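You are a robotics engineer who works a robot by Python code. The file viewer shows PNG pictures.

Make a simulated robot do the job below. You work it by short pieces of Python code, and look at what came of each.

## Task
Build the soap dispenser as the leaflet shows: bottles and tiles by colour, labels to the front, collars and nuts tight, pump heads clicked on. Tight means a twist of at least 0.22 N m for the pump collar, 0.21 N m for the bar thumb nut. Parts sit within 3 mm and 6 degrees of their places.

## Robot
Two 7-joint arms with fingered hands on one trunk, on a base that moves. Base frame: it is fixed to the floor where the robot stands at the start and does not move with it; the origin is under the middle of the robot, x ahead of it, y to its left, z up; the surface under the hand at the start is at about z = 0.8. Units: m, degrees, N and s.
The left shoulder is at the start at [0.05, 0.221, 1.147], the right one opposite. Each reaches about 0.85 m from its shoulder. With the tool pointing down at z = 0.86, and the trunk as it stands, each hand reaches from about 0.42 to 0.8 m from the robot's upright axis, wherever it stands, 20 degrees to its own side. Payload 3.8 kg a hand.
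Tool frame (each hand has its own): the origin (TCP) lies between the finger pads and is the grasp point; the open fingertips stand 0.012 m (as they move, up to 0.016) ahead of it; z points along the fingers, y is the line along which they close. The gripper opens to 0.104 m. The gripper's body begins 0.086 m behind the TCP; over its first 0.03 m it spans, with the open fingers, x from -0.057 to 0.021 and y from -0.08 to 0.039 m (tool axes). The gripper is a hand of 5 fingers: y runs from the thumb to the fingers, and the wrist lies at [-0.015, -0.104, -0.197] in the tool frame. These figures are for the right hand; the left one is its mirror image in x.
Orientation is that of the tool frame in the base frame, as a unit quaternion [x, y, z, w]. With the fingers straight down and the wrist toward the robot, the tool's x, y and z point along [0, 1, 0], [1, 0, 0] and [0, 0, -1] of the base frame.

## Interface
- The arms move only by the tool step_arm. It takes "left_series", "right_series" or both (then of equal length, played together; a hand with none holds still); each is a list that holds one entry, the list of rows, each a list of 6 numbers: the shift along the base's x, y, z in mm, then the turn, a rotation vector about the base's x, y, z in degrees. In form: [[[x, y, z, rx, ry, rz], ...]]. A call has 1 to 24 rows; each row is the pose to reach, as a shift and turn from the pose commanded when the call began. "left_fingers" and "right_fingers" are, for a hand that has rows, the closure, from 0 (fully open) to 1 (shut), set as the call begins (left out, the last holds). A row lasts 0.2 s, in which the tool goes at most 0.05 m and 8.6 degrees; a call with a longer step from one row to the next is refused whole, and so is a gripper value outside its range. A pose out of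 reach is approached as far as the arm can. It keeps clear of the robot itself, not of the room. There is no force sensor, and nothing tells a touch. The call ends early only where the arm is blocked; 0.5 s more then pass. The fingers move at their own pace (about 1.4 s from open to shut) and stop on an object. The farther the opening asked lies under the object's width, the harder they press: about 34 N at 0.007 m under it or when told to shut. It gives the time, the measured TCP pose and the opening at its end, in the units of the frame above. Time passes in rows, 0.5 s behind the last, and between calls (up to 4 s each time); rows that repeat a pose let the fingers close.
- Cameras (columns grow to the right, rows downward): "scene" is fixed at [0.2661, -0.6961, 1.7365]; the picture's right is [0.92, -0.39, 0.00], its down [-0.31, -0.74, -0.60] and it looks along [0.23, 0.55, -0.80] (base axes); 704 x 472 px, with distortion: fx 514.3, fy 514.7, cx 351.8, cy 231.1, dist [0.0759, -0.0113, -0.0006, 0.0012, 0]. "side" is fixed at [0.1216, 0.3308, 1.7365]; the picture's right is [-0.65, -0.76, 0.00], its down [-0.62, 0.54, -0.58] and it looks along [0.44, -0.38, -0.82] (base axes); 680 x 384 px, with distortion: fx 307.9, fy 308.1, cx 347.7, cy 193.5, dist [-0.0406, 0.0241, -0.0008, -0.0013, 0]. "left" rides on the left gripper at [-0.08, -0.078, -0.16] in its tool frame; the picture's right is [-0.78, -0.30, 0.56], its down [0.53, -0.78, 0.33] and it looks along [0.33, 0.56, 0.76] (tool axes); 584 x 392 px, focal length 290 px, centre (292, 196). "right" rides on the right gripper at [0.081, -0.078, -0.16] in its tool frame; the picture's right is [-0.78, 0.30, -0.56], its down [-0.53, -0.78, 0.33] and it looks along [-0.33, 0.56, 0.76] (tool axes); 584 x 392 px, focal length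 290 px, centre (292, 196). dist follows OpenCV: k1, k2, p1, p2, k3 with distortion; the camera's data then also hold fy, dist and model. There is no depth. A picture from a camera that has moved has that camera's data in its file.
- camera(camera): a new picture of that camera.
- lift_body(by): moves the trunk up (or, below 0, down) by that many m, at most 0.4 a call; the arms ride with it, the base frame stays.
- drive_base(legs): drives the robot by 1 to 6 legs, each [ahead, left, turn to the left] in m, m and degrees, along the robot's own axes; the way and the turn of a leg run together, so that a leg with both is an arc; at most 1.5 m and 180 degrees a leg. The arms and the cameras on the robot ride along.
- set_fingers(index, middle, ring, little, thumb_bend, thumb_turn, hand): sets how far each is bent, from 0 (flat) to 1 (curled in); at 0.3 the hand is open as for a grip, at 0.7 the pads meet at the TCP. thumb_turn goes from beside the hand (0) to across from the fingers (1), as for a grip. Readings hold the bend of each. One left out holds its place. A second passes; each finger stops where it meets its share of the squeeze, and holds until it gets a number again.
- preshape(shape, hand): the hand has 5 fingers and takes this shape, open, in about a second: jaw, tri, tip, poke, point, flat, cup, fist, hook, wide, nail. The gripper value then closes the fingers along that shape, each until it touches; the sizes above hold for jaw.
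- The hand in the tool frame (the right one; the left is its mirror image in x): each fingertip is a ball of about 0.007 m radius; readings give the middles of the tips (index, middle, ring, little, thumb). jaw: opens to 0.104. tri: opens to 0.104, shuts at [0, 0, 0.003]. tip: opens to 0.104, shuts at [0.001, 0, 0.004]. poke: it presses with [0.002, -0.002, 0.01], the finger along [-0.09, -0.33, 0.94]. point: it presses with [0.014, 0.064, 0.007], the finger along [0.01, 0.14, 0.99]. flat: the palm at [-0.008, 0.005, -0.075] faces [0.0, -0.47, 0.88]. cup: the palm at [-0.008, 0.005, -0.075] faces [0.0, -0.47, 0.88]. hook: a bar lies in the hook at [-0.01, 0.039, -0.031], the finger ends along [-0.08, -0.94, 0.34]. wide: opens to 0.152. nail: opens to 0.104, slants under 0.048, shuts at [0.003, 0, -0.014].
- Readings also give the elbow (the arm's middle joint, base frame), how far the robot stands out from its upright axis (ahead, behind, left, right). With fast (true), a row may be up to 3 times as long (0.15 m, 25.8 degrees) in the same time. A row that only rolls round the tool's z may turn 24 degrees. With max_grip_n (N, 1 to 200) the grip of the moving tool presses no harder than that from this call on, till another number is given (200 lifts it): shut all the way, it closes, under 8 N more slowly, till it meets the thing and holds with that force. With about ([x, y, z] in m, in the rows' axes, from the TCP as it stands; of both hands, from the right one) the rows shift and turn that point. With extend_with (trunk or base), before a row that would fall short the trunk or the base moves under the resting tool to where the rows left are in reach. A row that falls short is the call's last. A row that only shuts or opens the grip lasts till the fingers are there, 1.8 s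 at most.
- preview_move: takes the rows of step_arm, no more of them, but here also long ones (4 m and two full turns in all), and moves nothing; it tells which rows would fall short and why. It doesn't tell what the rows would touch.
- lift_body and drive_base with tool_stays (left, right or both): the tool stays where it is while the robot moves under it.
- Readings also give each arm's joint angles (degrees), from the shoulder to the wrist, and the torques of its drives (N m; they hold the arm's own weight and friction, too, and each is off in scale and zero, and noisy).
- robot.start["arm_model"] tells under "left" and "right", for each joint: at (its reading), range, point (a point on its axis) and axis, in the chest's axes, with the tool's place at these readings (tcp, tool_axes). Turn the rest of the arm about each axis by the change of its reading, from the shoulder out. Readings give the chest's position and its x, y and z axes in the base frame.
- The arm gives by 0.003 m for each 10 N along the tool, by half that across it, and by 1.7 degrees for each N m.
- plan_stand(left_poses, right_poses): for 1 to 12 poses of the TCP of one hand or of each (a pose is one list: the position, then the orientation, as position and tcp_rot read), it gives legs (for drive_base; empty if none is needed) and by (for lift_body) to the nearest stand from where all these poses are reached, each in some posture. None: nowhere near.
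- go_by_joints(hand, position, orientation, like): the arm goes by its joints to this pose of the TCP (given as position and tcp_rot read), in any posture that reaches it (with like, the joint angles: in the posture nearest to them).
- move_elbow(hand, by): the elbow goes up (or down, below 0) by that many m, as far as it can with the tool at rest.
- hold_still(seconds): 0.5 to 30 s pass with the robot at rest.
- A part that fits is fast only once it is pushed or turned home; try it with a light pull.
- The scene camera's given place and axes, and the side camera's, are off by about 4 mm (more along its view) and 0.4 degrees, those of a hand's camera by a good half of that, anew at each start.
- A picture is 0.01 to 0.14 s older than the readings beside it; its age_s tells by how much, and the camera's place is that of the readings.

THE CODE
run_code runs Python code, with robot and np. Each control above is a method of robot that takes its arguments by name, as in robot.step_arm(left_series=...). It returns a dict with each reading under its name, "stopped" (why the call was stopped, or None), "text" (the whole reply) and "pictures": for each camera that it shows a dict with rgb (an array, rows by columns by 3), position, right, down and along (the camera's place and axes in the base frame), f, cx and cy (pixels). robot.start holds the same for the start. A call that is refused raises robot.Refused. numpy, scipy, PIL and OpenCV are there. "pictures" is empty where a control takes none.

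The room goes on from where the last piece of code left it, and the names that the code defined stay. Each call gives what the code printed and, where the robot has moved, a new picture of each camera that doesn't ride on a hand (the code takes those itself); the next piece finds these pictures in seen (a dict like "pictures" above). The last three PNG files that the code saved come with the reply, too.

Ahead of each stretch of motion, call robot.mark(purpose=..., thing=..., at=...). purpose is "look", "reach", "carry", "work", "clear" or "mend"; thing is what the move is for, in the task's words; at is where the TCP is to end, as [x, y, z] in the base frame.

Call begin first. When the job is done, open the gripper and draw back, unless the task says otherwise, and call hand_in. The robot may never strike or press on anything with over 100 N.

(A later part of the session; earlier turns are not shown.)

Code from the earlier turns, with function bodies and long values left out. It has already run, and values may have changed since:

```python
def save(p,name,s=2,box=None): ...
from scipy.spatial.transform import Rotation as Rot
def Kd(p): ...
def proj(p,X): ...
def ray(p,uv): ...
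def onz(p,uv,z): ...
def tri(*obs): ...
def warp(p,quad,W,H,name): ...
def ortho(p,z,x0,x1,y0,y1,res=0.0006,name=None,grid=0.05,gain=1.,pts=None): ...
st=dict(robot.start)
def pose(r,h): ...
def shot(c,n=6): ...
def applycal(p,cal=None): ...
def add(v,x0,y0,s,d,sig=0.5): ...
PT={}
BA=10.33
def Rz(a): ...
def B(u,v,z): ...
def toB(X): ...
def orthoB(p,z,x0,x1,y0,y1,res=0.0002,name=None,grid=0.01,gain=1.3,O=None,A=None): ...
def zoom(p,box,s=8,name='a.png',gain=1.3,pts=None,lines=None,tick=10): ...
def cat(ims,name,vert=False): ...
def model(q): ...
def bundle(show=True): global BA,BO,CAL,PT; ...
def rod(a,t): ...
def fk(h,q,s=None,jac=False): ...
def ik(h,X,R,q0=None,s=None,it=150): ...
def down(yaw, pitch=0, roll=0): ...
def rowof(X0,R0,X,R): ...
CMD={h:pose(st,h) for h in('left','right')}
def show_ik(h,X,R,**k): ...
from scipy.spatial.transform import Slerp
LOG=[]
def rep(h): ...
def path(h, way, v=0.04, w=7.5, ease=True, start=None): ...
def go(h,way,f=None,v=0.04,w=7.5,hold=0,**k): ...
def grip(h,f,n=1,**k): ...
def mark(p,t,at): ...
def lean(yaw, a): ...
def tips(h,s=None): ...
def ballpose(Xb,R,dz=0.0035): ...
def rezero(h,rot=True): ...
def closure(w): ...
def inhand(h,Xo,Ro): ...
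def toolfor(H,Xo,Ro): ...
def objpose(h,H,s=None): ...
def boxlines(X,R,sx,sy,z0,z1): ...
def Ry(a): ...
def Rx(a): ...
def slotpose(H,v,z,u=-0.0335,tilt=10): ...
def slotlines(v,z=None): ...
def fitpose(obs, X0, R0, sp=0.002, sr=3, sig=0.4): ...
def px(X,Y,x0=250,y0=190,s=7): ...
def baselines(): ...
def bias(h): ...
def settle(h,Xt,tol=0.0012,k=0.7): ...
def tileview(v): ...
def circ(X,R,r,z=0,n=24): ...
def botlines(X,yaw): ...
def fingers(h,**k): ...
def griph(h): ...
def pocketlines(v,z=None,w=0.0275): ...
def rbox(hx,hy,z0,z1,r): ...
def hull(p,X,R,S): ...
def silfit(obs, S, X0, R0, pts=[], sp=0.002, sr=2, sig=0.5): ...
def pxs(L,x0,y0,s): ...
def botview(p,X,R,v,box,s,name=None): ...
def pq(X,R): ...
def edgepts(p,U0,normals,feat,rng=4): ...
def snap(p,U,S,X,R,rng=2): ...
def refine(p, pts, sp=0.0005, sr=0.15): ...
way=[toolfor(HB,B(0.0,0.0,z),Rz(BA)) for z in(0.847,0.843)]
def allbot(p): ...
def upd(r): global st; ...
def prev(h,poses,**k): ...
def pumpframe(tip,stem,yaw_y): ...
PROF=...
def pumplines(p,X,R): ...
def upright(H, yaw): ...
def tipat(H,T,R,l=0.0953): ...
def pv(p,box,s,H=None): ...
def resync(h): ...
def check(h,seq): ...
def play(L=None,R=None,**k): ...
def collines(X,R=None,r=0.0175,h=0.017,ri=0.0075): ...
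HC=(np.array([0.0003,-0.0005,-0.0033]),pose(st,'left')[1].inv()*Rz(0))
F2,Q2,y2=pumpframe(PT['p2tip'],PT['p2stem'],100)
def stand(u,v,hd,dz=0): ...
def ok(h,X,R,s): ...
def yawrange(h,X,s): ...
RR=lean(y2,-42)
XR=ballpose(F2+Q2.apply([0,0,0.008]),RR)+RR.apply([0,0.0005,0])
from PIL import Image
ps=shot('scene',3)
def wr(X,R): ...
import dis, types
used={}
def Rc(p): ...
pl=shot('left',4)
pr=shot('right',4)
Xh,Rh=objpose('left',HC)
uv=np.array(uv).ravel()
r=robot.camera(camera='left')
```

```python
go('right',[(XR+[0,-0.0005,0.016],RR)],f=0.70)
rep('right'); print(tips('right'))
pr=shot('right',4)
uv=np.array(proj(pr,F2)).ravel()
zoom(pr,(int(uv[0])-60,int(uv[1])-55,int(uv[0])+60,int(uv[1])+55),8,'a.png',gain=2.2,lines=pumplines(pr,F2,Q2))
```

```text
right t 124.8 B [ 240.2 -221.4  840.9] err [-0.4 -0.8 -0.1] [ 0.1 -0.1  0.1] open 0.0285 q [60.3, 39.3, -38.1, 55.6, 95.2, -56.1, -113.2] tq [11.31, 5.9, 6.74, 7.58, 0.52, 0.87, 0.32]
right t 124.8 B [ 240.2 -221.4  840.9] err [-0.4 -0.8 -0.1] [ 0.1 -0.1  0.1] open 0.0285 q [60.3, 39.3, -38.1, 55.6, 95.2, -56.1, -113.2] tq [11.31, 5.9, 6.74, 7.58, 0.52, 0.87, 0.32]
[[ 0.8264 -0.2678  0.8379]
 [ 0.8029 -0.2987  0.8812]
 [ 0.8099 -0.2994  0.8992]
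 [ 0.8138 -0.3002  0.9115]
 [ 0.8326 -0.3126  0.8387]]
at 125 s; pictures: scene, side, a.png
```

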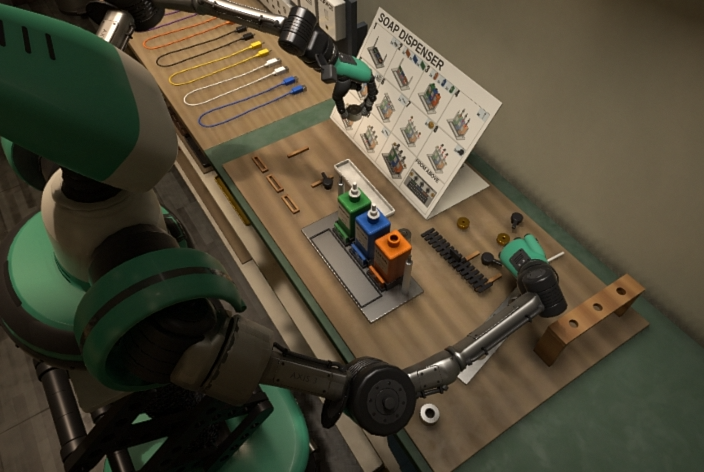

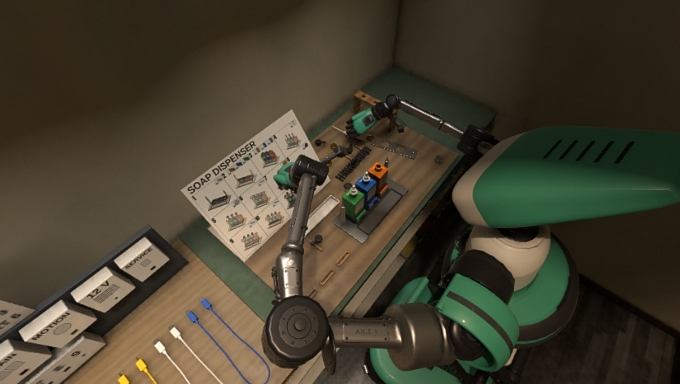

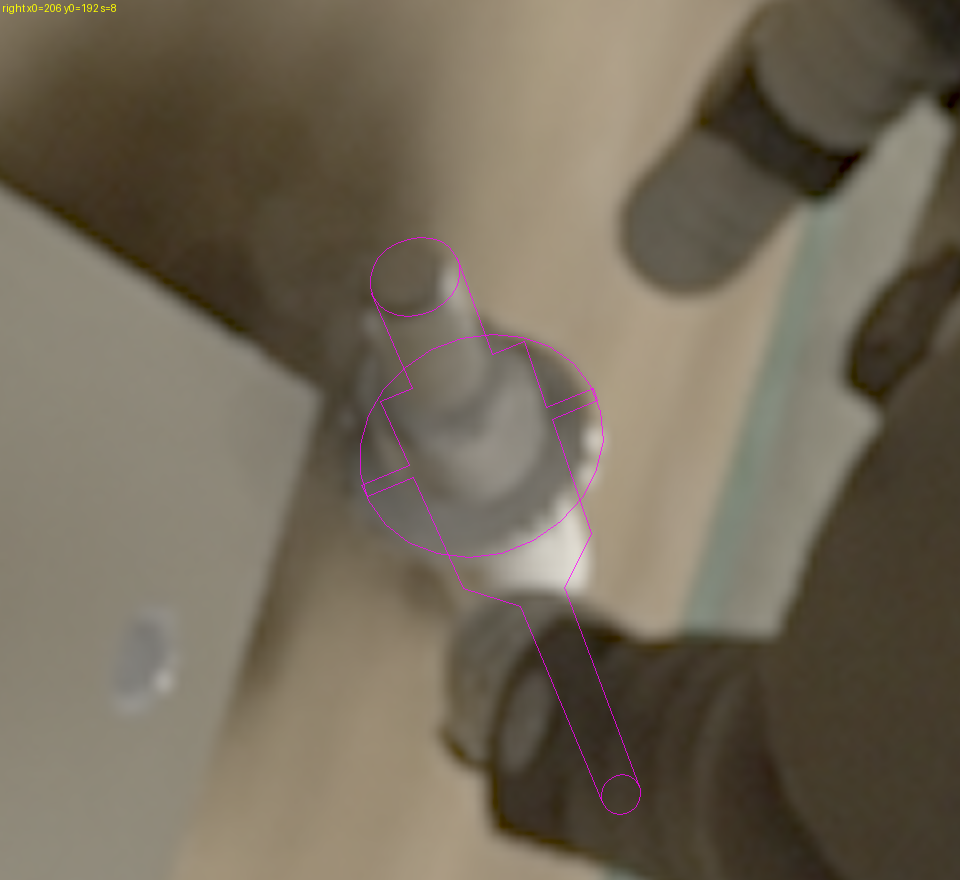

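```python
go('right',[(XR+[0.0003,0.0,0.0012],RR)])
rep('right')
grip('right',1.0,max_grip_n=14)
rep('right'); print(tips('right'))
pr=shot('right',4)
uv=np.array(proj(pr,F2)).ravel()
zoom(pr,(int(uv[0])-60,int(uv[1])-55,int(uv[0])+60,int(uv[1])+55),8,'a.png',gain=2.2,lines=pumplines(pr,F2,Q2))
```

```text
right t 125.6 B [ 243.2 -220.3  825.4] err [ 2.   0.3 -0.8] [ 0.1 -0.1 -0.1] open 0.0301 q [59.7, 37.8, -37.9, 53.2, 95.3, -55.2, -115.4] tq [11.41, 5.73, 6.59, 7.82, 0.53, 0.72, 0.33]
right t 125.6 B [ 243.2 -220.3  825.4] err [ 2.   0.3 -0.8] [ 0.1 -0.1 -0.1] open 0.0301 q [59.7, 37.8, -37.9, 53.2, 95.3, -55.2, -115.4] tq [11.41, 5.73, 6.59, 7.82, 0.53, 0.72, 0.33]
right t 127.3 B [ 243.3 -220.4  824.9] err [ 2.1  0.2 -1.3] [ 0.1 -0.1 -0.1] open 0.0094 q [59.8, 37.7, -37.9, 53.1, 95.3, -55.2, -115.5] tq [11.87, 5.01, 6.85, 7.45, 0.58, 0.75, 0.27]
right t 127.3 B [ 243.3 -220.4  824.9] err [ 2.1  0.2 -1.3] [ 0.1 -0.1 -0.1] open 0.0094 q [59.8, 37.7, -37.9, 53.1, 95.3, -55.2, -115.5] tq [11.87, 5.01, 6.85, 7.45, 0.58, 0.75, 0.27]
[[ 0.8305 -0.2796  0.8218]
 [ 0.8009 -0.2957  0.8702]
 [ 0.8088 -0.2988  0.8868]
 [ 0.8131 -0.2985  0.8986]
 [ 0.8336 -0.3023  0.8219]]
at 127 s; pictures: scene, side, a.png
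```

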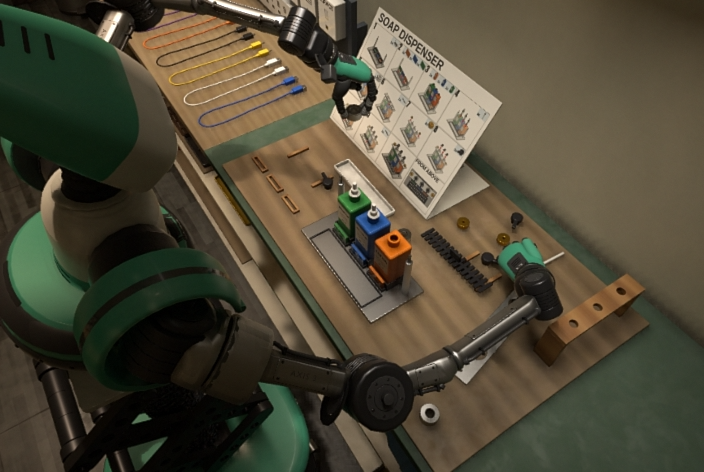

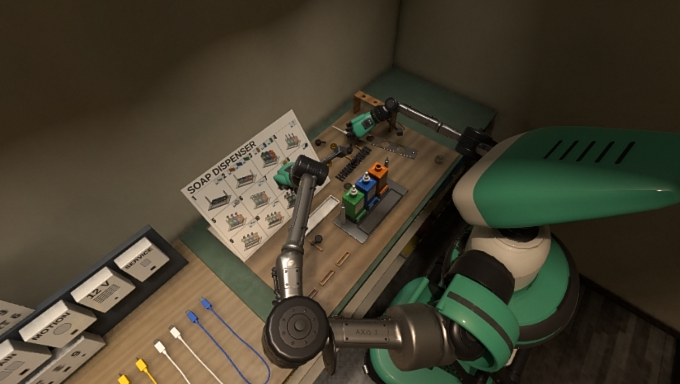

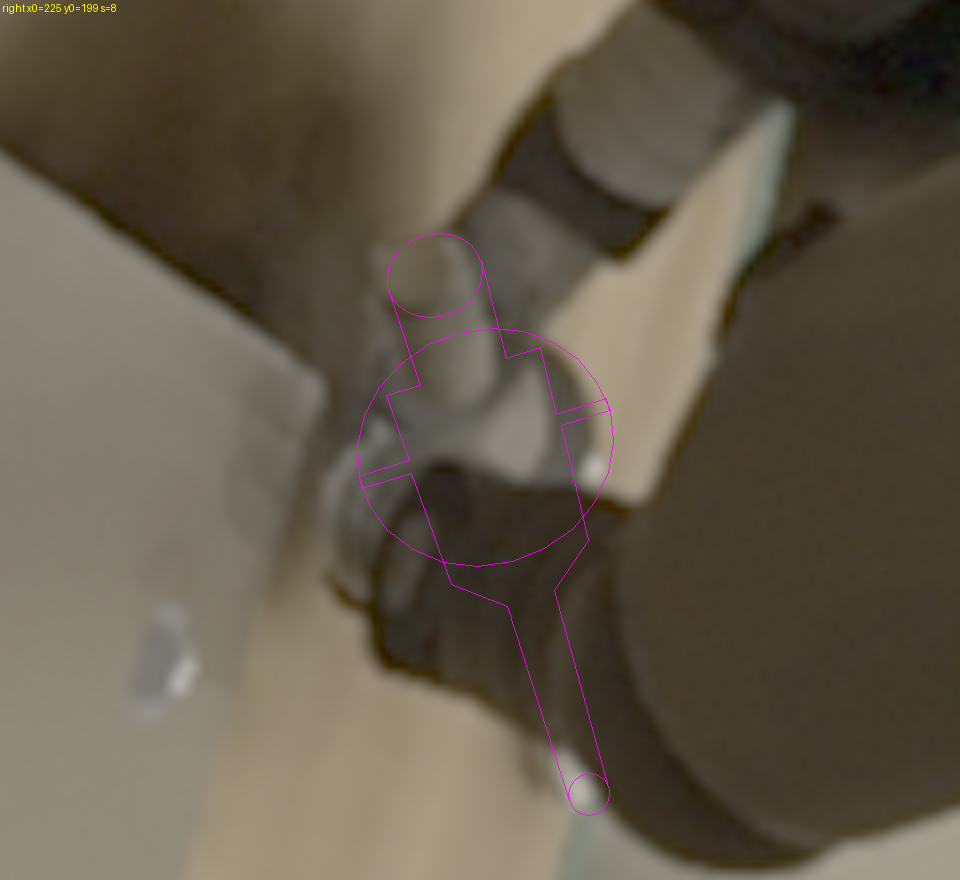

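```python
HP=inhand('right',F2+np.array([0,0.0005,-0.0003]),Q2)
print(HP[0],HP[1].as_rotvec())
nO=PT['nO']; print(nO)
RU=upright(HP,50)
XU=tipat(HP,nO+[0,0,0.014],RU)
print(XU, RU.as_matrix())
X0_,R0_=CMD['right']
sl=Slerp([0,1],Rot.concatenate([R0_,RU]))
way=[(X0_+[0,0,0.035],R0_),(np.array([0.76,-0.28,0.96]),sl(0.35)),(np.array([0.66,-0.245,1.05]),sl(0.8)),(XU+[0.01,-0.005,0.012],RU),(XU,RU)]
P_=path('right',way)
q_=st['right_joint angles']
for X_,R_ in P_:
    Xo=X_+R_.apply(HP[0]); Ro=R_*HP[1]; T_=Xo+Ro.apply([0,0,-0.0953])
    q_=ik('right',X_,R_,q0=q_)[0]
    print(np.round(toB(X_)*1000),np.round(toB(T_)*1000),np.round(q_))
prev('right',P_)
```

```text
[-0.0035  0.0001  0.008 ] [ 0.0021  2.4015 -0.0009]
[ 0.5638 -0.1817  0.9447]
(array([ 0.5659, -0.1837,  1.0623]), Rotation.from_matrix(array([[-0.5651,  0.6428, -0.5172],
                            [ 0.4753,  0.766 ,  0.4328],
                            [ 0.6743, -0.0012, -0.7384]]))) [[-0.5651  0.6428 -0.5172]
 [ 0.4753  0.766   0.4328]
 [ 0.6743 -0.0012 -0.7384]]
Traceback (most recent call last):
  File "code89", line 9, in <module>
    way=[(X0_+[0,0,0.035],R0_),(np.array([0.76,-0.28,0.96]),sl(0.35)),(np.array([0.66,-0.245,1.05]),sl(0.8)),(XU+[0.01,-0.005,0.012],RU),(XU,RU)]
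                                                                                                              ~~^~~~~~~~~~~~~~~~~~~~
TypeError: can only concatenate tuple (not "list") to tuple
at 127 s; pictures: none, as the robot has not moved
```

```python
XU=XU[0]
way=[(X0_+[0,0,0.035],R0_),(np.array([0.76,-0.28,0.96]),sl(0.35)),(np.array([0.66,-0.245,1.05]),sl(0.8)),(XU+[0.012,-0.006,0.010],RU),(XU,RU)]
P_=path('right',way)
q_=st['right_joint angles']
for X_,R_ in P_:
    Xo=X_+R_.apply(HP[0]); Ro=R_*HP[1]; T_=Xo+Ro.apply([0,0,-0.0953])
    q_=ik('right',X_,R_,q0=q_)[0]
    print(np.round(toB(X_)*1000),np.round(toB(T_)*1000),np.round(q_))
prev('right',P_)
```

```text
[ 241. -220.  847.] [ 344. -224.  834.] [  60.   38.  -35.   56.   92.  -57. -112.]
[ 232. -217.  875.] [ 334. -224.  855.] [  61.   40.  -35.   60.   90.  -61. -103.]
[ 218. -213.  896.] [ 317. -223.  866.] [ 63.  41. -35.  63.  89. -65. -93.]
[ 204. -209.  917.] [ 298. -222.  877.] [ 65.  43. -35.  65.  90. -69. -83.]
[ 190. -204.  939.] [ 279. -220.  888.] [ 68.  44. -37.  66.  91. -73. -74.]
[ 176. -200.  960.] [ 258. -217.  899.] [ 71.  45. -39.  67.  94. -76. -66.]
[ 161. -191.  975.] [ 235. -209.  906.] [ 73.  47. -41.  69.  97. -78. -57.]
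[ 145. -182.  990.] [ 211. -200.  913.] [ 75.  48. -44.  70. 100. -80. -49.]
[ 130. -173. 1005.] [ 187. -190.  920.] [ 77.  49. -46.  71. 104. -81. -42.]
[ 114. -165. 1020.] [ 161. -180.  929.] [ 79.  51. -47.  73. 107. -82. -34.]
[  99. -156. 1036.] [ 136. -169.  940.] [ 80.  52. -48.  74. 110. -84. -26.]
[  83. -146. 1050.] [ 109. -156.  951.] [ 80.  53. -48.  77. 113. -84. -18.]
[  56. -120. 1059.] [  72. -126.  956.] [ 77.  55. -46.  84. 115. -83.  -7.]
[  29.  -94. 1067.] [ 34. -95. 964.] [ 73.  56. -42.  92. 116. -81.   4.]
[  10.  -76. 1069.] [  8. -74. 966.] [ 68.  57. -38.  97. 116. -79.  11.]
[   2.  -70. 1062.] [  1. -68. 959.] [ 65.  57. -36. 100. 114. -79.  12.]
every row is in reach
at 127 s; pictures: scene, side
```

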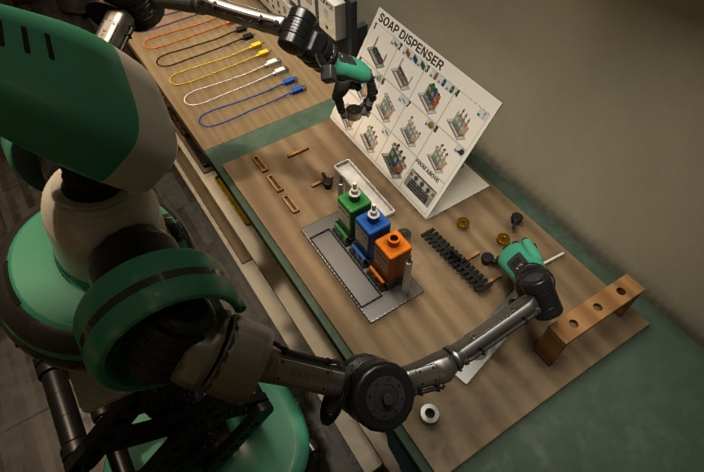

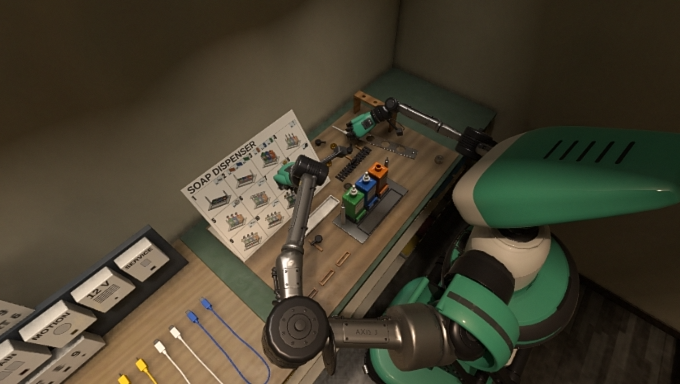

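```python
mark('carry','pump into the orange bottle',XU-[0,0,0.108])
play(R=P_)
rep('right')
ps=shot('scene',4); pd=shot('side',4); pr=shot('right',4)
Xo,Ro=objpose('right',HP)
ims=[]
for p_,s_,hw in((ps,7,(35,55)),(pd,11,(22,35)),(pr,4,(70,96))):
    uv=np.array(proj(p_,Xo+Ro.apply([0,0,-0.045]))).ravel()
    box=(int(uv[0])-hw[0],int(uv[1])-hw[1],int(uv[0])+hw[0],int(uv[1])+hw[1])
    ims.append(zoom(p_,box,s_,'t.png',gain=1.3,lines=pumplines(p_,Xo,Ro)+[circ(nO,Rot.identity(),0.0075)]))
cat(ims,'a.png')
```

```text
right t 131.0 B [   2.7  -69.4 1061.9] err [ 0.2  0.9 -0.4] [-0.1  0.  -0.1] open 0.0091 q [67.4, 58.1, -39.1, 99.9, 115.9, -77.1, 11.5] tq [9.11, 4.25, 9.44, 2.89, 0.59, 0.91, 0.1]
right t 131.0 B [   2.7  -69.4 1061.9] err [ 0.2  0.9 -0.4] [-0.1  0.  -0.1] open 0.0091 q [67.4, 58.1, -39.1, 99.9, 115.9, -77.1, 11.5] tq [9.11, 4.25, 9.44, 2.89, 0.59, 0.91, 0.1]
at 131 s; pictures: scene, side, t.png, a.png
```

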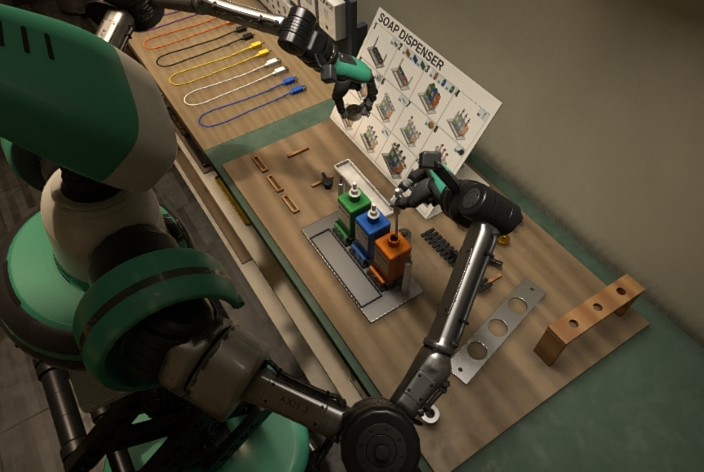

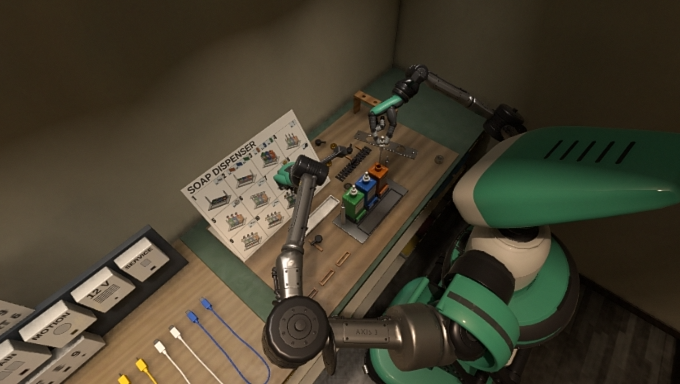

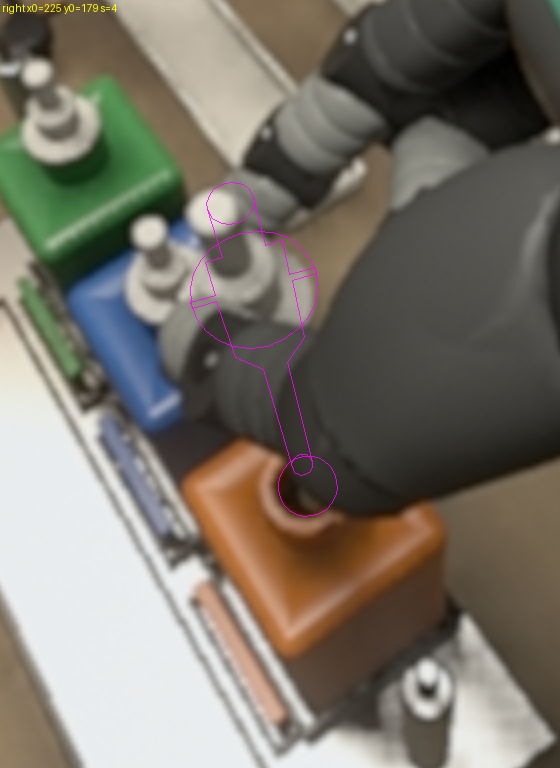

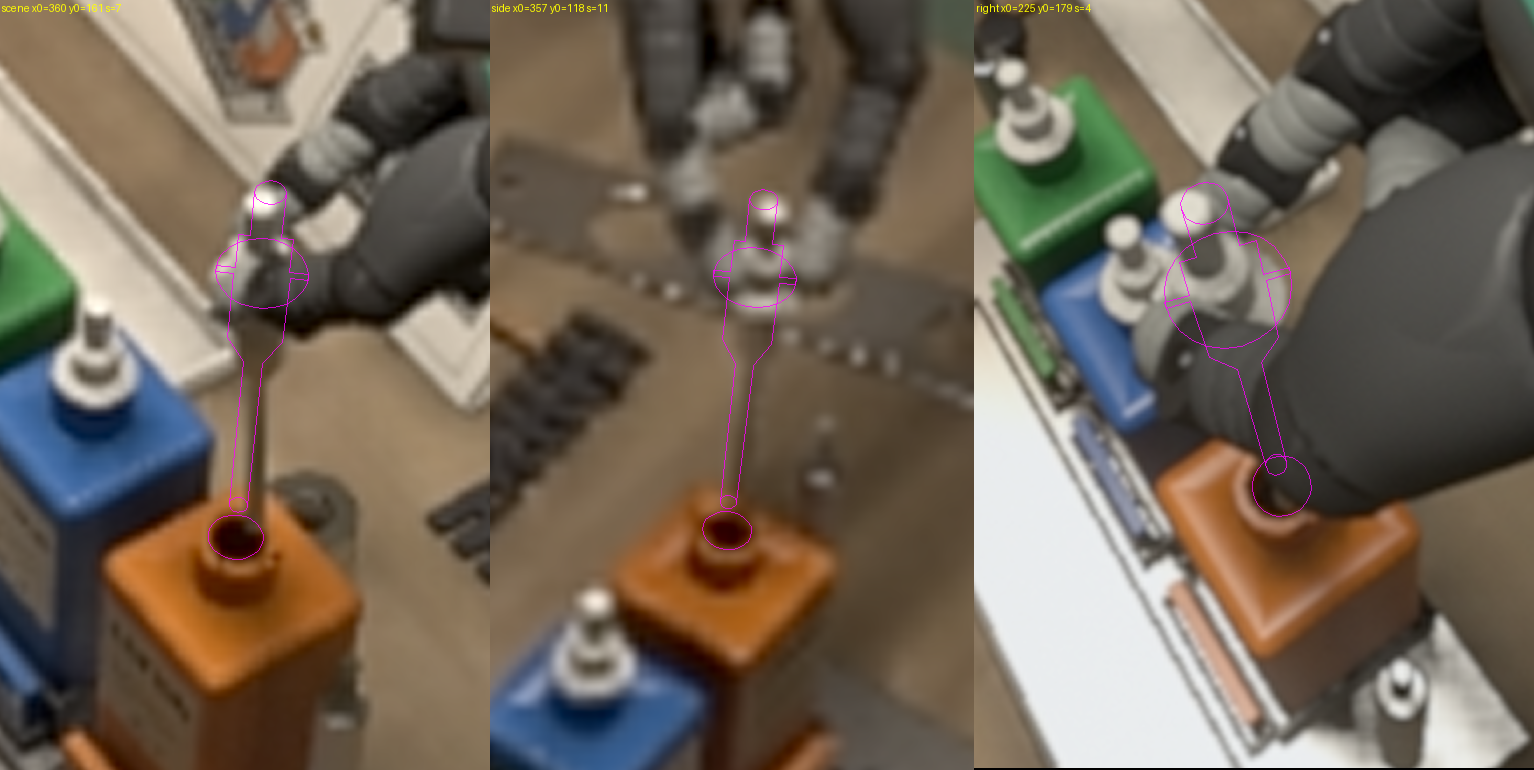

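```python
a_=zoom(ps,(380,180,412,248),14,'t.png',gain=1.6)
b_=zoom(pd,(368,128,395,175),20,'t.png',gain=1.8)
c_=zoom(pr,(262,218,318,312),10,'t.png',gain=1.3)
cat([a_,b_,c_],'a.png')
import dis
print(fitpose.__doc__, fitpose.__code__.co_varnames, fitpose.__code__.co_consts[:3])
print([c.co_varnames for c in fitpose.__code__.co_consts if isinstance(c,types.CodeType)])
```

```text
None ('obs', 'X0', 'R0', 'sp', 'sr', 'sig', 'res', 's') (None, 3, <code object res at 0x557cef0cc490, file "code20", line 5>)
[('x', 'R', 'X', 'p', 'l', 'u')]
at 131 s; pictures: t.png, a.png
```

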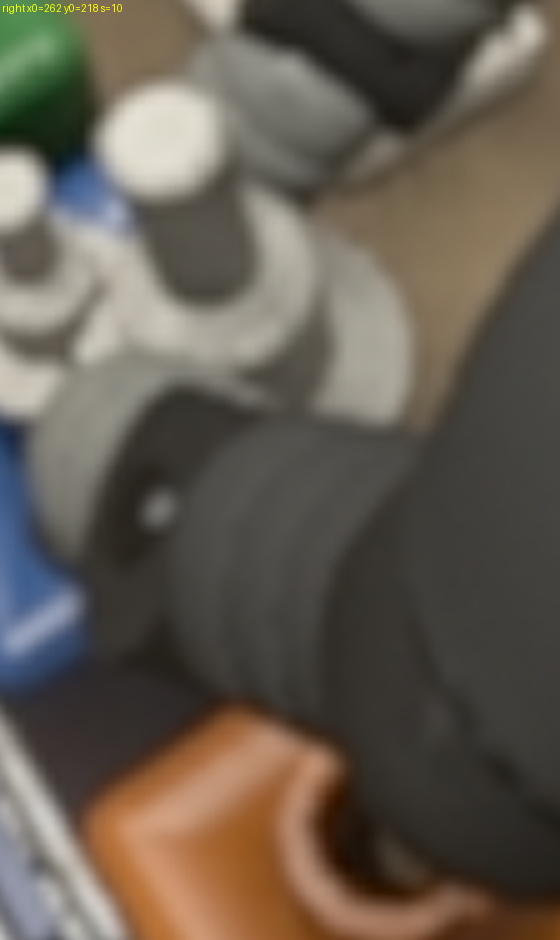

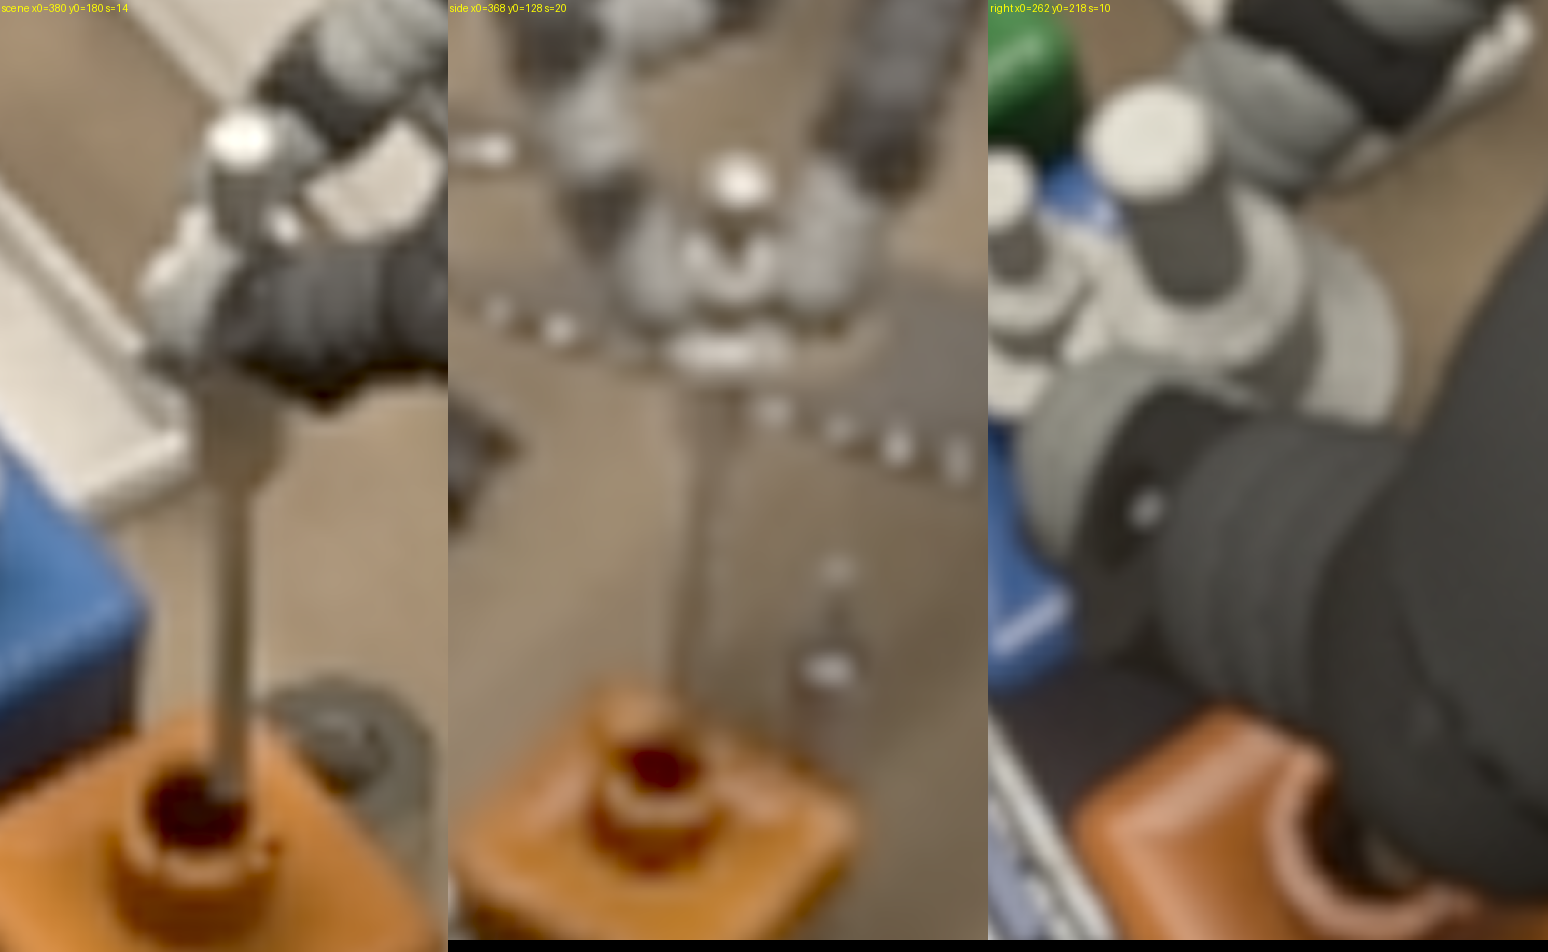

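```python
obs=[(ps,[0,0,0.0297],px(241,139,380,180,14)),(ps,[0,0,-0.0953],px(229,785,380,180,14)),
     (pd,[0,0,0.0297],px(740-448,185,368,128,20)),(pd,[0,0,-0.0953],px(682-448,700,368,128,20)),
     (pr,[0,0,0.0297],px(163,141,262,218,10)),(pr,[0,0,0.0135],px(212,270,262,218,10)),(pr,[0,0,-0.0953],px(402,856,262,218,10))]
res_=fitpose(obs,Xo,Ro,sp=0.003,sr=6)
print(res_)
Xf,Rf=res_[0],res_[1]
print((Xf-Xo)*1000, Rf.apply([0,0,1]), (Xf+Rf.apply([0,0,-0.0953])-nO)*1000)
ims=[]
for p_,s_,hw in ((ps,7,(35,55)),(pd,11,(22,35)),(pr,4,(70,96))):
    uv=np.array(proj(p_,Xo+Ro.apply([0,0,-0.045]))).ravel()
    box=(int(uv[0])-hw[0],int(uv[1])-hw[1],int(uv[0])+hw[0],int(uv[1])+hw[1])
    ims.append(zoom(p_,box,s_,'a.png',gain=1.3,lines=pumplines(p_,Xf,Rf)+[circ(nO,Rot.identity(),0.0075)]))
cat(ims,'a.png')
```

```text
fit [-0.9 -2.8 -1.2] [-2.2 -3.   0. ] res px [-0.2 -0.5 -1.1  0.5 -0.1 -0.2  0.8 -0.1  0.2  0.  -0.2  0.2  0.6 -0.4]
(array([ 0.5616, -0.1824,  1.0524]), Rotation.from_matrix(array([[ 0.7655,  0.6433, -0.0148],
                            [-0.6413,  0.7646,  0.0641],
                            [ 0.0525, -0.0396,  0.9978]])))
[-2.4376 -1.5456 -1.209 ] [-0.0148  0.0641  0.9978] [-0.8214 -6.7897 12.6235]
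at 131 s; pictures: a.png
```

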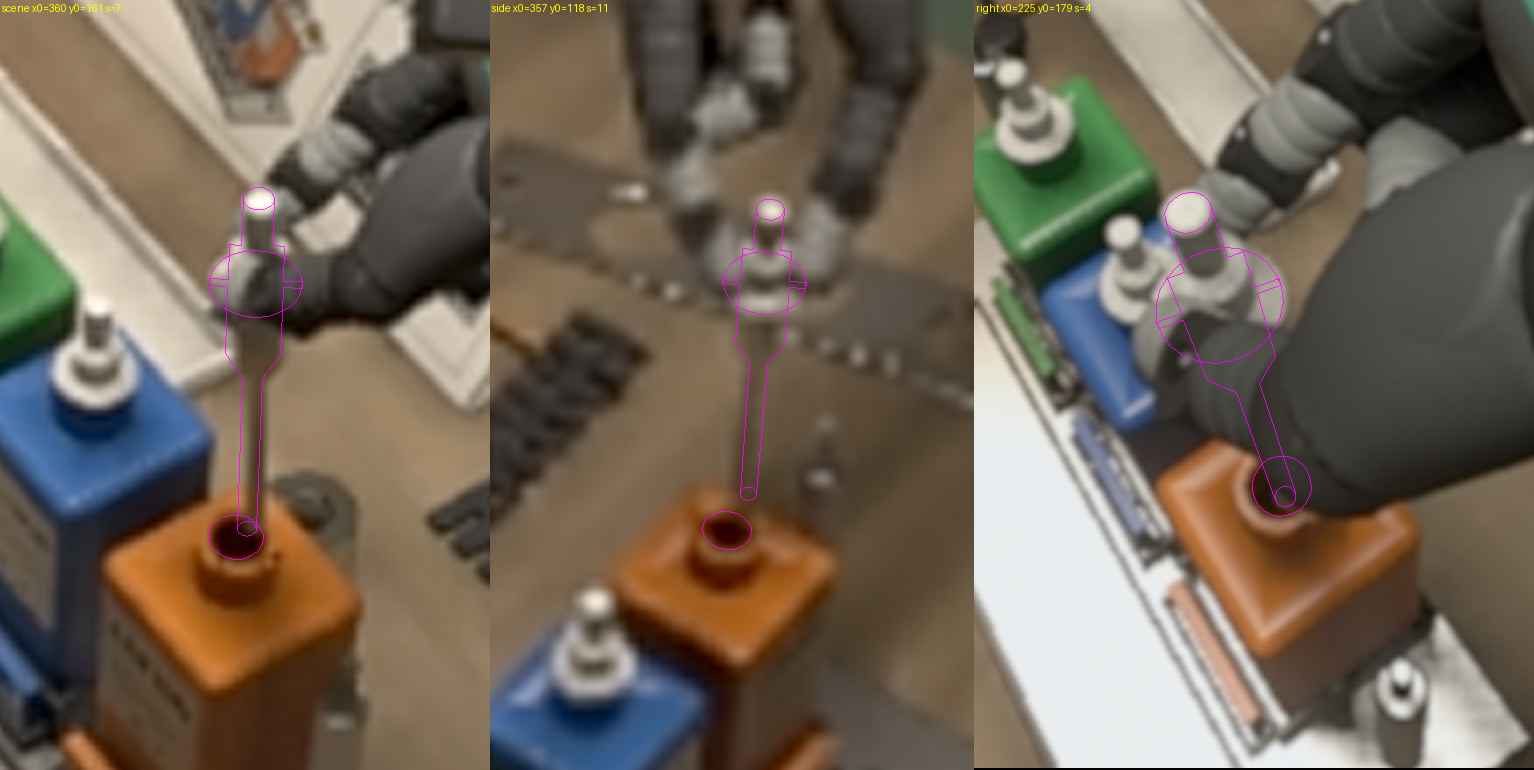

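```python
Rf2=Rot.from_rotvec([0,-0.012,0])*Rf; Xf2=Xf+[0.0005,0,0]
print((Xf2+Rf2.apply([0,0,-0.0953])-nO)*1000)
HP=inhand('right',Xf2,Rf2)
RU=upright(HP,50)
go('right',[tipat(HP,nO+[0,0,0.006],RU),tipat(HP,nO+[0,0,-0.015],RU),tipat(HP,nO+[0,0,-0.056],RU)],v=0.025)
ps=shot('scene',4); pd=shot('side',4); pr=shot('right',4)
Xo,Ro=objpose('right',HP)
def three(Xo,Ro,C,lines,views):
    ims=[]
    for p_,s_,hw in views:
        uv=np.array(proj(p_,C)).ravel()
        box=(int(uv[0])-hw[0],int(uv[1])-hw[1],int(uv[0])+hw[0],int(uv[1])+hw[1])
        ims.append(zoom(p_,box,s_,'a.png',gain=1.4,lines=lines(p_)))
    cat(ims,'a.png')
three(Xo,Ro,Xo+[0,0,-0.015],lambda p_:pumplines(p_,Xo,Ro)+[circ(nO,Rot.identity(),0.0075)],((ps,12,(20,32)),(pd,18,(13,21)),(pr,7,(42,55))))
print((Xo-nO)*1000)
```

```text
[ 0.8196 -6.7897 12.6473]
right t 132.4 B [  3.6 -70.5 992.5] err [-1.  -1.  -0.8] [-0.3  0.  -0.2] open 0.0084 q [56.1, 59.1, -38.5, 99.4, 117.4, -70.5, 2.6] tq [9.12, 6.18, 9.5, 4.42, 0.57, 0.88, 0.23]
[-0.9838 -1.0171 38.4674]
at 132 s; pictures: scene, side, a.png
```

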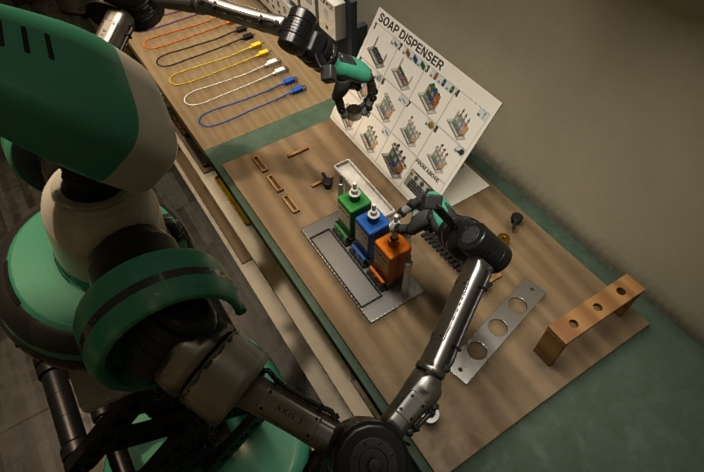

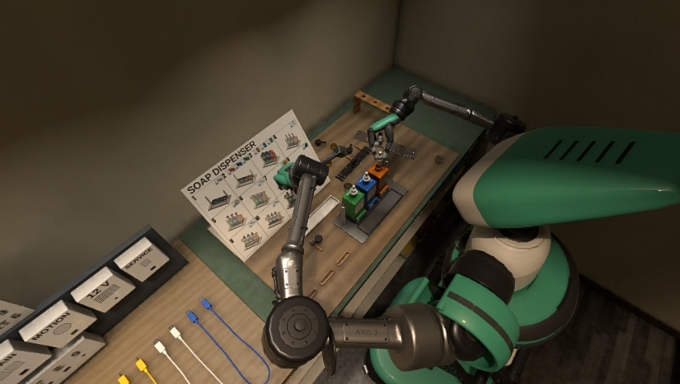

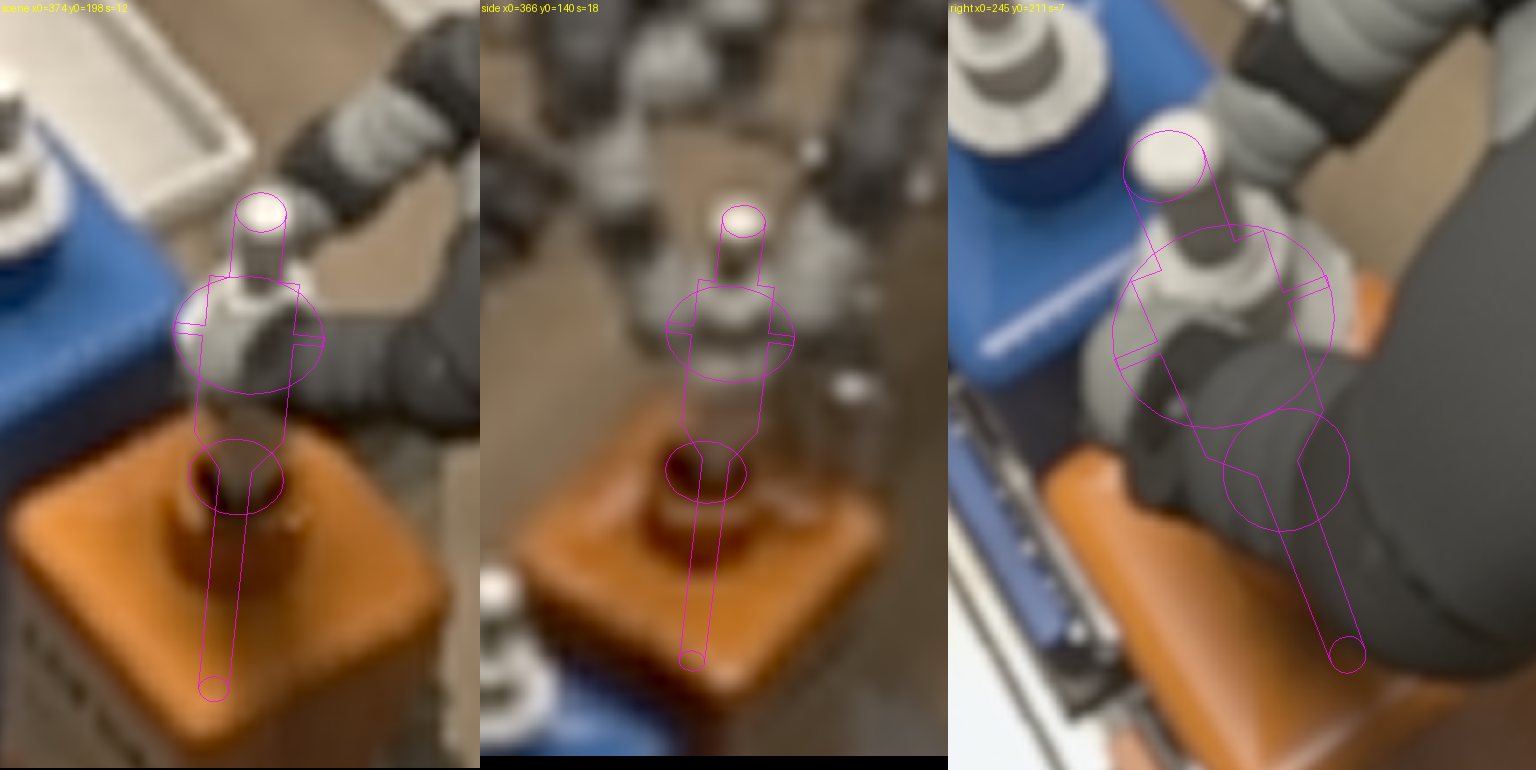

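```python
Xs,Rs=tipat(HP,nO+[0.0002,0.0007,-0.0953+0.0012+0.0008],RU)
go('right',[(Xs+[0,0,0.018],Rs),(Xs,Rs)],v=0.012)
ps=shot('scene',4); pd=shot('side',4); pr=shot('right',4)
Xo,Ro=objpose('right',HP)
three(Xo,Ro,Xo+[0,0,0.0],lambda p_:pumplines(p_,Xo,Ro)+[circ(nO,Rot.identity(),0.0075)],((ps,12,(20,32)),(pd,18,(13,21)),(pr,7,(42,55))))
print((Xo-nO)*1000)
```

```text
right t 133.8 B [  5.2 -68.7 954.5] err [ 0.1  0.4 -1.5] [-0.2 -0.  -0.1] open 0.0084 q [52.0, 58.5, -39.1, 98.6, 116.3, -68.0, -1.3] tq [8.73, 5.53, 8.76, 4.12, 0.49, 0.72, 0.14]
[0.3173 1.0822 0.4668]
at 134 s; pictures: scene, side, a.png
```

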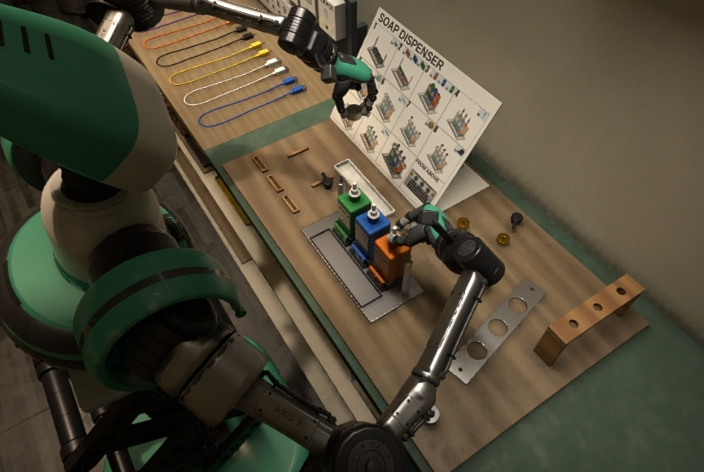

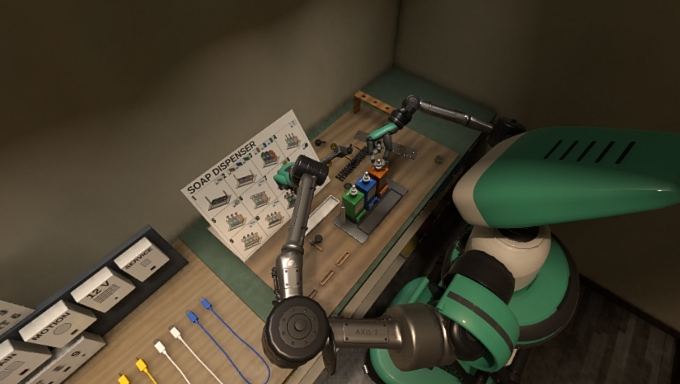

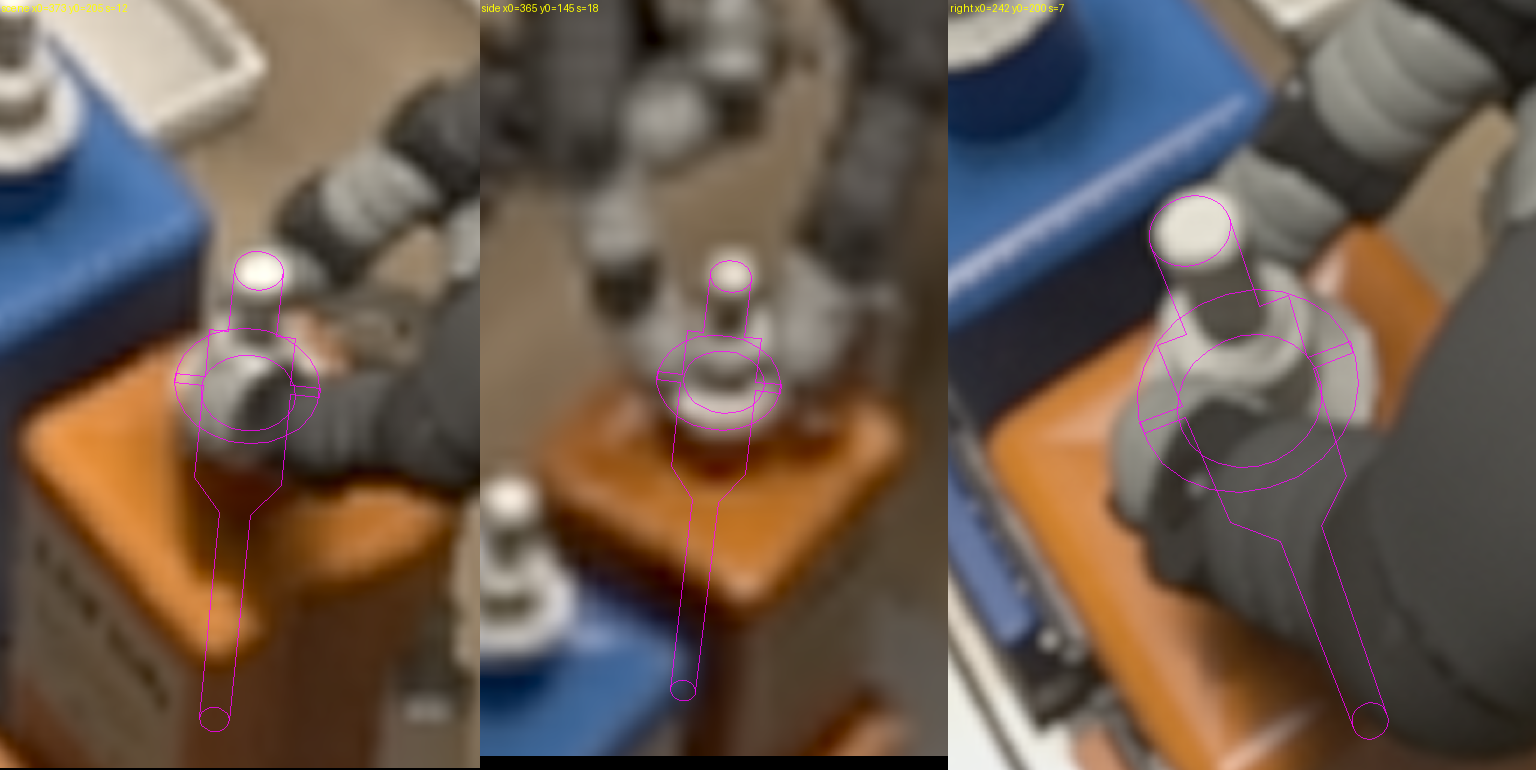

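```python
print(PT['nG'],PT['nB'],PT['nO'],BA,[k for k in PT])
col2=np.array([0.5017,-0.4705,0.8275]); print(onz(ps,px(859,827,0,0,2),0.8275))
X0_,R0_=CMD['right']
RC2=down(45)
sl=Slerp([0,1],Rot.concatenate([R0_,RC2]))
wayR=[(X0_+R0_.apply([0,0,-0.02])+[0,0,0.028],R0_),(B(0.0,-0.17,1.01),sl(0.35)),(B(-0.08,-0.29,0.96),sl(0.85)),(col2+[0,0,0.05],RC2)]
PR=path('right',wayR)
q_=st['right_joint angles']
for X_,R_ in PR:
    o_=ik('right',X_,R_,q0=q_); q_=o_[0]
    print(np.round(toB(X_)*1000),np.round(q_),np.round(o_[3],2))
print()
nG=PT['nG']
def coltool(H,Xtop,yaw):
    R=down(yaw); return (Xtop-R.apply(H[0]),R)
print(HC[0],HC[1].as_matrix())
TL=coltool(HC,np.array([nG[0],nG[1],1.002]),100)
wayL=[(B(0.03,0.12,1.025),down(60)),(TL[0]+[0,0,0.012],down(96)),TL]
PL=path('left',wayL)
q_=st['left_joint angles']
for X_,R_ in PL:
    o_=ik('left',X_,R_,q0=q_); q_=o_[0]
    print(np.round(toB(X_)*1000),np.round(q_),np.round(o_[3],2))
print()
for y_ in range(100,-150,-15):
    o_=ik('left',np.array([nG[0],nG[1],0.948]),down(y_),q0=q_); q_=o_[0]
    print(y_,np.round(q_),np.round(o_[3],2),round(o_[1],4))
```

```text
[ 0.5394 -0.0486  0.9444] [ 0.5515 -0.1144  0.944 ] [ 0.5638 -0.1817  0.9447] 10.271427861297195 ['barF', 'barN', 'bneck', 'col1', 'col2', 'col3', 'gneck', 'gneck2', 'grFL', 'grNL', 'hbFL', 'hbNL', 'hbNR', 'head1', 'hgFL', 'hgNL', 'hgNR', 'hoFR', 'hoNR', 'leaf', 'nB', 'nG', 'nO', 'nut1', 'nut2', 'oneck', 'p1fl', 'p1stem', 'p1tip', 'p2stem', 'p2tip', 'p3fl', 'p3stem', 'p3tip', 'rk1', 'rk2', 'rk3', 'tbL', 'tbR', 'tgL', 'tgR', 'toL', 'toR', 'trFL', 'trFR', 'trNL', 'trNR']
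[ 0.5006 -0.4709  0.8275]
[  9. -74. 975.] [ 51.  55. -33.  97. 114. -73.   1.] [ 0.35 -0.53  1.02]
[  12.  -93. 1000.] [ 52.  56. -29.  97. 112. -78.   2.] [ 0.35 -0.53  1.02]
[   6. -129. 1004.] [ 51.  61. -27.  99. 111. -79.   0.] [ 0.33 -0.55  1.04]
[   1. -165. 1009.] [ 50.  67. -25. 101. 111. -79.  -3.] [ 0.32 -0.57  1.06]
[ -17. -195. 1000.] [ 41.  75. -18. 106. 112. -75.  -7.] [ 0.29 -0.59  1.08]
[ -36. -224.  987.] [ 31.  93. -19. 110. 123. -62. -17.] [ 0.24 -0.61  1.15]
[ -55. -253.  975.] [ 50. 102. -42. 115. 126. -56. -24.] [ 0.21 -0.62  1.18]
[ -75. -282.  963.] [ 64. 108. -58. 119. 123. -54. -28.] [ 0.18 -0.62  1.18]
[ -88. -303.  939.] [ 74. 111. -70. 121. 119. -51. -32.] [ 0.16 -0.62  1.18]
[-100. -322.  909.] [ 79. 113. -80. 121. 116. -48. -36.] [ 0.14 -0.62  1.17]
[-108. -336.  886.] [ 82. 114. -87. 121. 114. -45. -40.] [ 0.13 -0.62  1.16]
[-112. -341.  878.] [ 84. 115. -90. 121. 113. -44. -41.] [ 0.13 -0.62  1.16]

[ 0.0003 -0.0005 -0.0033] [[ 0.8848  0.4659 -0.0019]
 [ 0.4659 -0.8849 -0.0005]
 [-0.0019 -0.0005 -1.    ]]
[  87.  198. 1021.] [114.  47. -94. 107.  71. -72.  58.] [0.26 0.33 1.19]
[  80.  187. 1022.] [113.  44. -92. 108.  68. -79.  68.] [0.27 0.32 1.19]
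[  72.  177. 1022.] [115.  40. -94. 108.  68. -84.  77.] [0.29 0.31 1.2 ]
[  65.  167. 1023.] [119.  37. -98. 108.  69. -87.  87.] [0.29 0.3  1.22]
[  57.  157. 1023.] [ 123.   32. -102.  107.   73.  -89.   97.] [0.3  0.28 1.24]
[  50.  147. 1024.] [ 126.   27. -105.  105.   77.  -91.  105.] [0.31 0.26 1.25]
[  42.  136. 1024.] [ 130.   22. -109.  103.   82.  -93.  113.] [0.31 0.23 1.27]
[  35.  126. 1025.] [ 132.   17. -111.  100.   88.  -95.  120.] [0.32 0.21 1.28]
[  28.  116. 1024.] [ 134.   13. -113.   96.   94.  -96.  127.] [0.32 0.19 1.29]
[  22.  105. 1021.] [ 135.    8. -115.   92.   99.  -98.  133.] [0.32 0.16 1.3 ]
[  16.   94. 1018.] [ 136.    3. -117.   88.  105.  -99.  138.] [0.33 0.14 1.3 ]
[  10.   84. 1015.] [ 136.   -1. -119.   84.  110. -101.  143.] [0.33 0.12 1.3 ]
[   4.   73. 1012.] [ 136.   -5. -120.   79.  116. -103.  149.] [0.33 0.1  1.3 ]
[   1.   68. 1005.] [ 134.   -7. -121.   76.  119. -104.  153.] [0.34 0.09 1.29]
[  1.  68. 999.] [ 134.   -7. -122.   75.  119. -104.  154.] [0.34 0.09 1.29]

100 [ 127.   -7. -122.   76.  115. -101.  158.] [0.35 0.09 1.26] 0.0
85 [ 128.   -4. -119.   84.  106.  -98.  150.] [0.35 0.11 1.26] 0.0
70 [ 127.    1. -116.   92.   96.  -95.  142.] [0.35 0.13 1.26] 0.0
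55 [ 125.    7. -113.  100.   86.  -93.  133.] [0.35 0.16 1.26] 0.0
40 [ 122.   13. -109.  107.   76.  -90.  122.] [0.35 0.19 1.24] 0.0
25 [ 118.   20. -105.  112.   68.  -86.  108.] [0.34 0.23 1.22] 0.0
10 [ 112.   27. -101.  116.   61.  -81.   93.] [0.33 0.26 1.19] 0.0
-5 [107.  32. -96. 118.  59. -74.  76.] [0.32 0.28 1.17] 0.0
-20 [101.  37. -91. 117.  62. -67.  56.] [0.31 0.3  1.15] 0.0
-35 [ 97.  39. -86. 115.  70. -61.  35.] [0.3  0.31 1.13] 0.0
-50 [ 93.  39. -82. 111.  80. -59.  12.] [0.3  0.31 1.12] 0.0
-65 [ 90.  38. -78. 105.  91. -62. -11.] [0.3 0.3 1.1] 0.0
-80 [ 87.  34. -74.  98.  99. -68. -31.] [0.31 0.29 1.09] 0.0
-95 [ 86.  30. -71.  91. 106. -77. -48.] [0.32 0.27 1.08] 0.0
-110 [ 88.  25. -73.  82. 111. -85. -64.] [0.34 0.25 1.09] 0.0
-125 [ 92.  20. -78.  74. 118. -91. -79.] [0.35 0.23 1.11] 0.0
-140 [ 97.  14. -85.  67. 123. -98. -95.] [0.36 0.2  1.13] 0.0
at 134 s; pictures: none, as the robot has not moved
```

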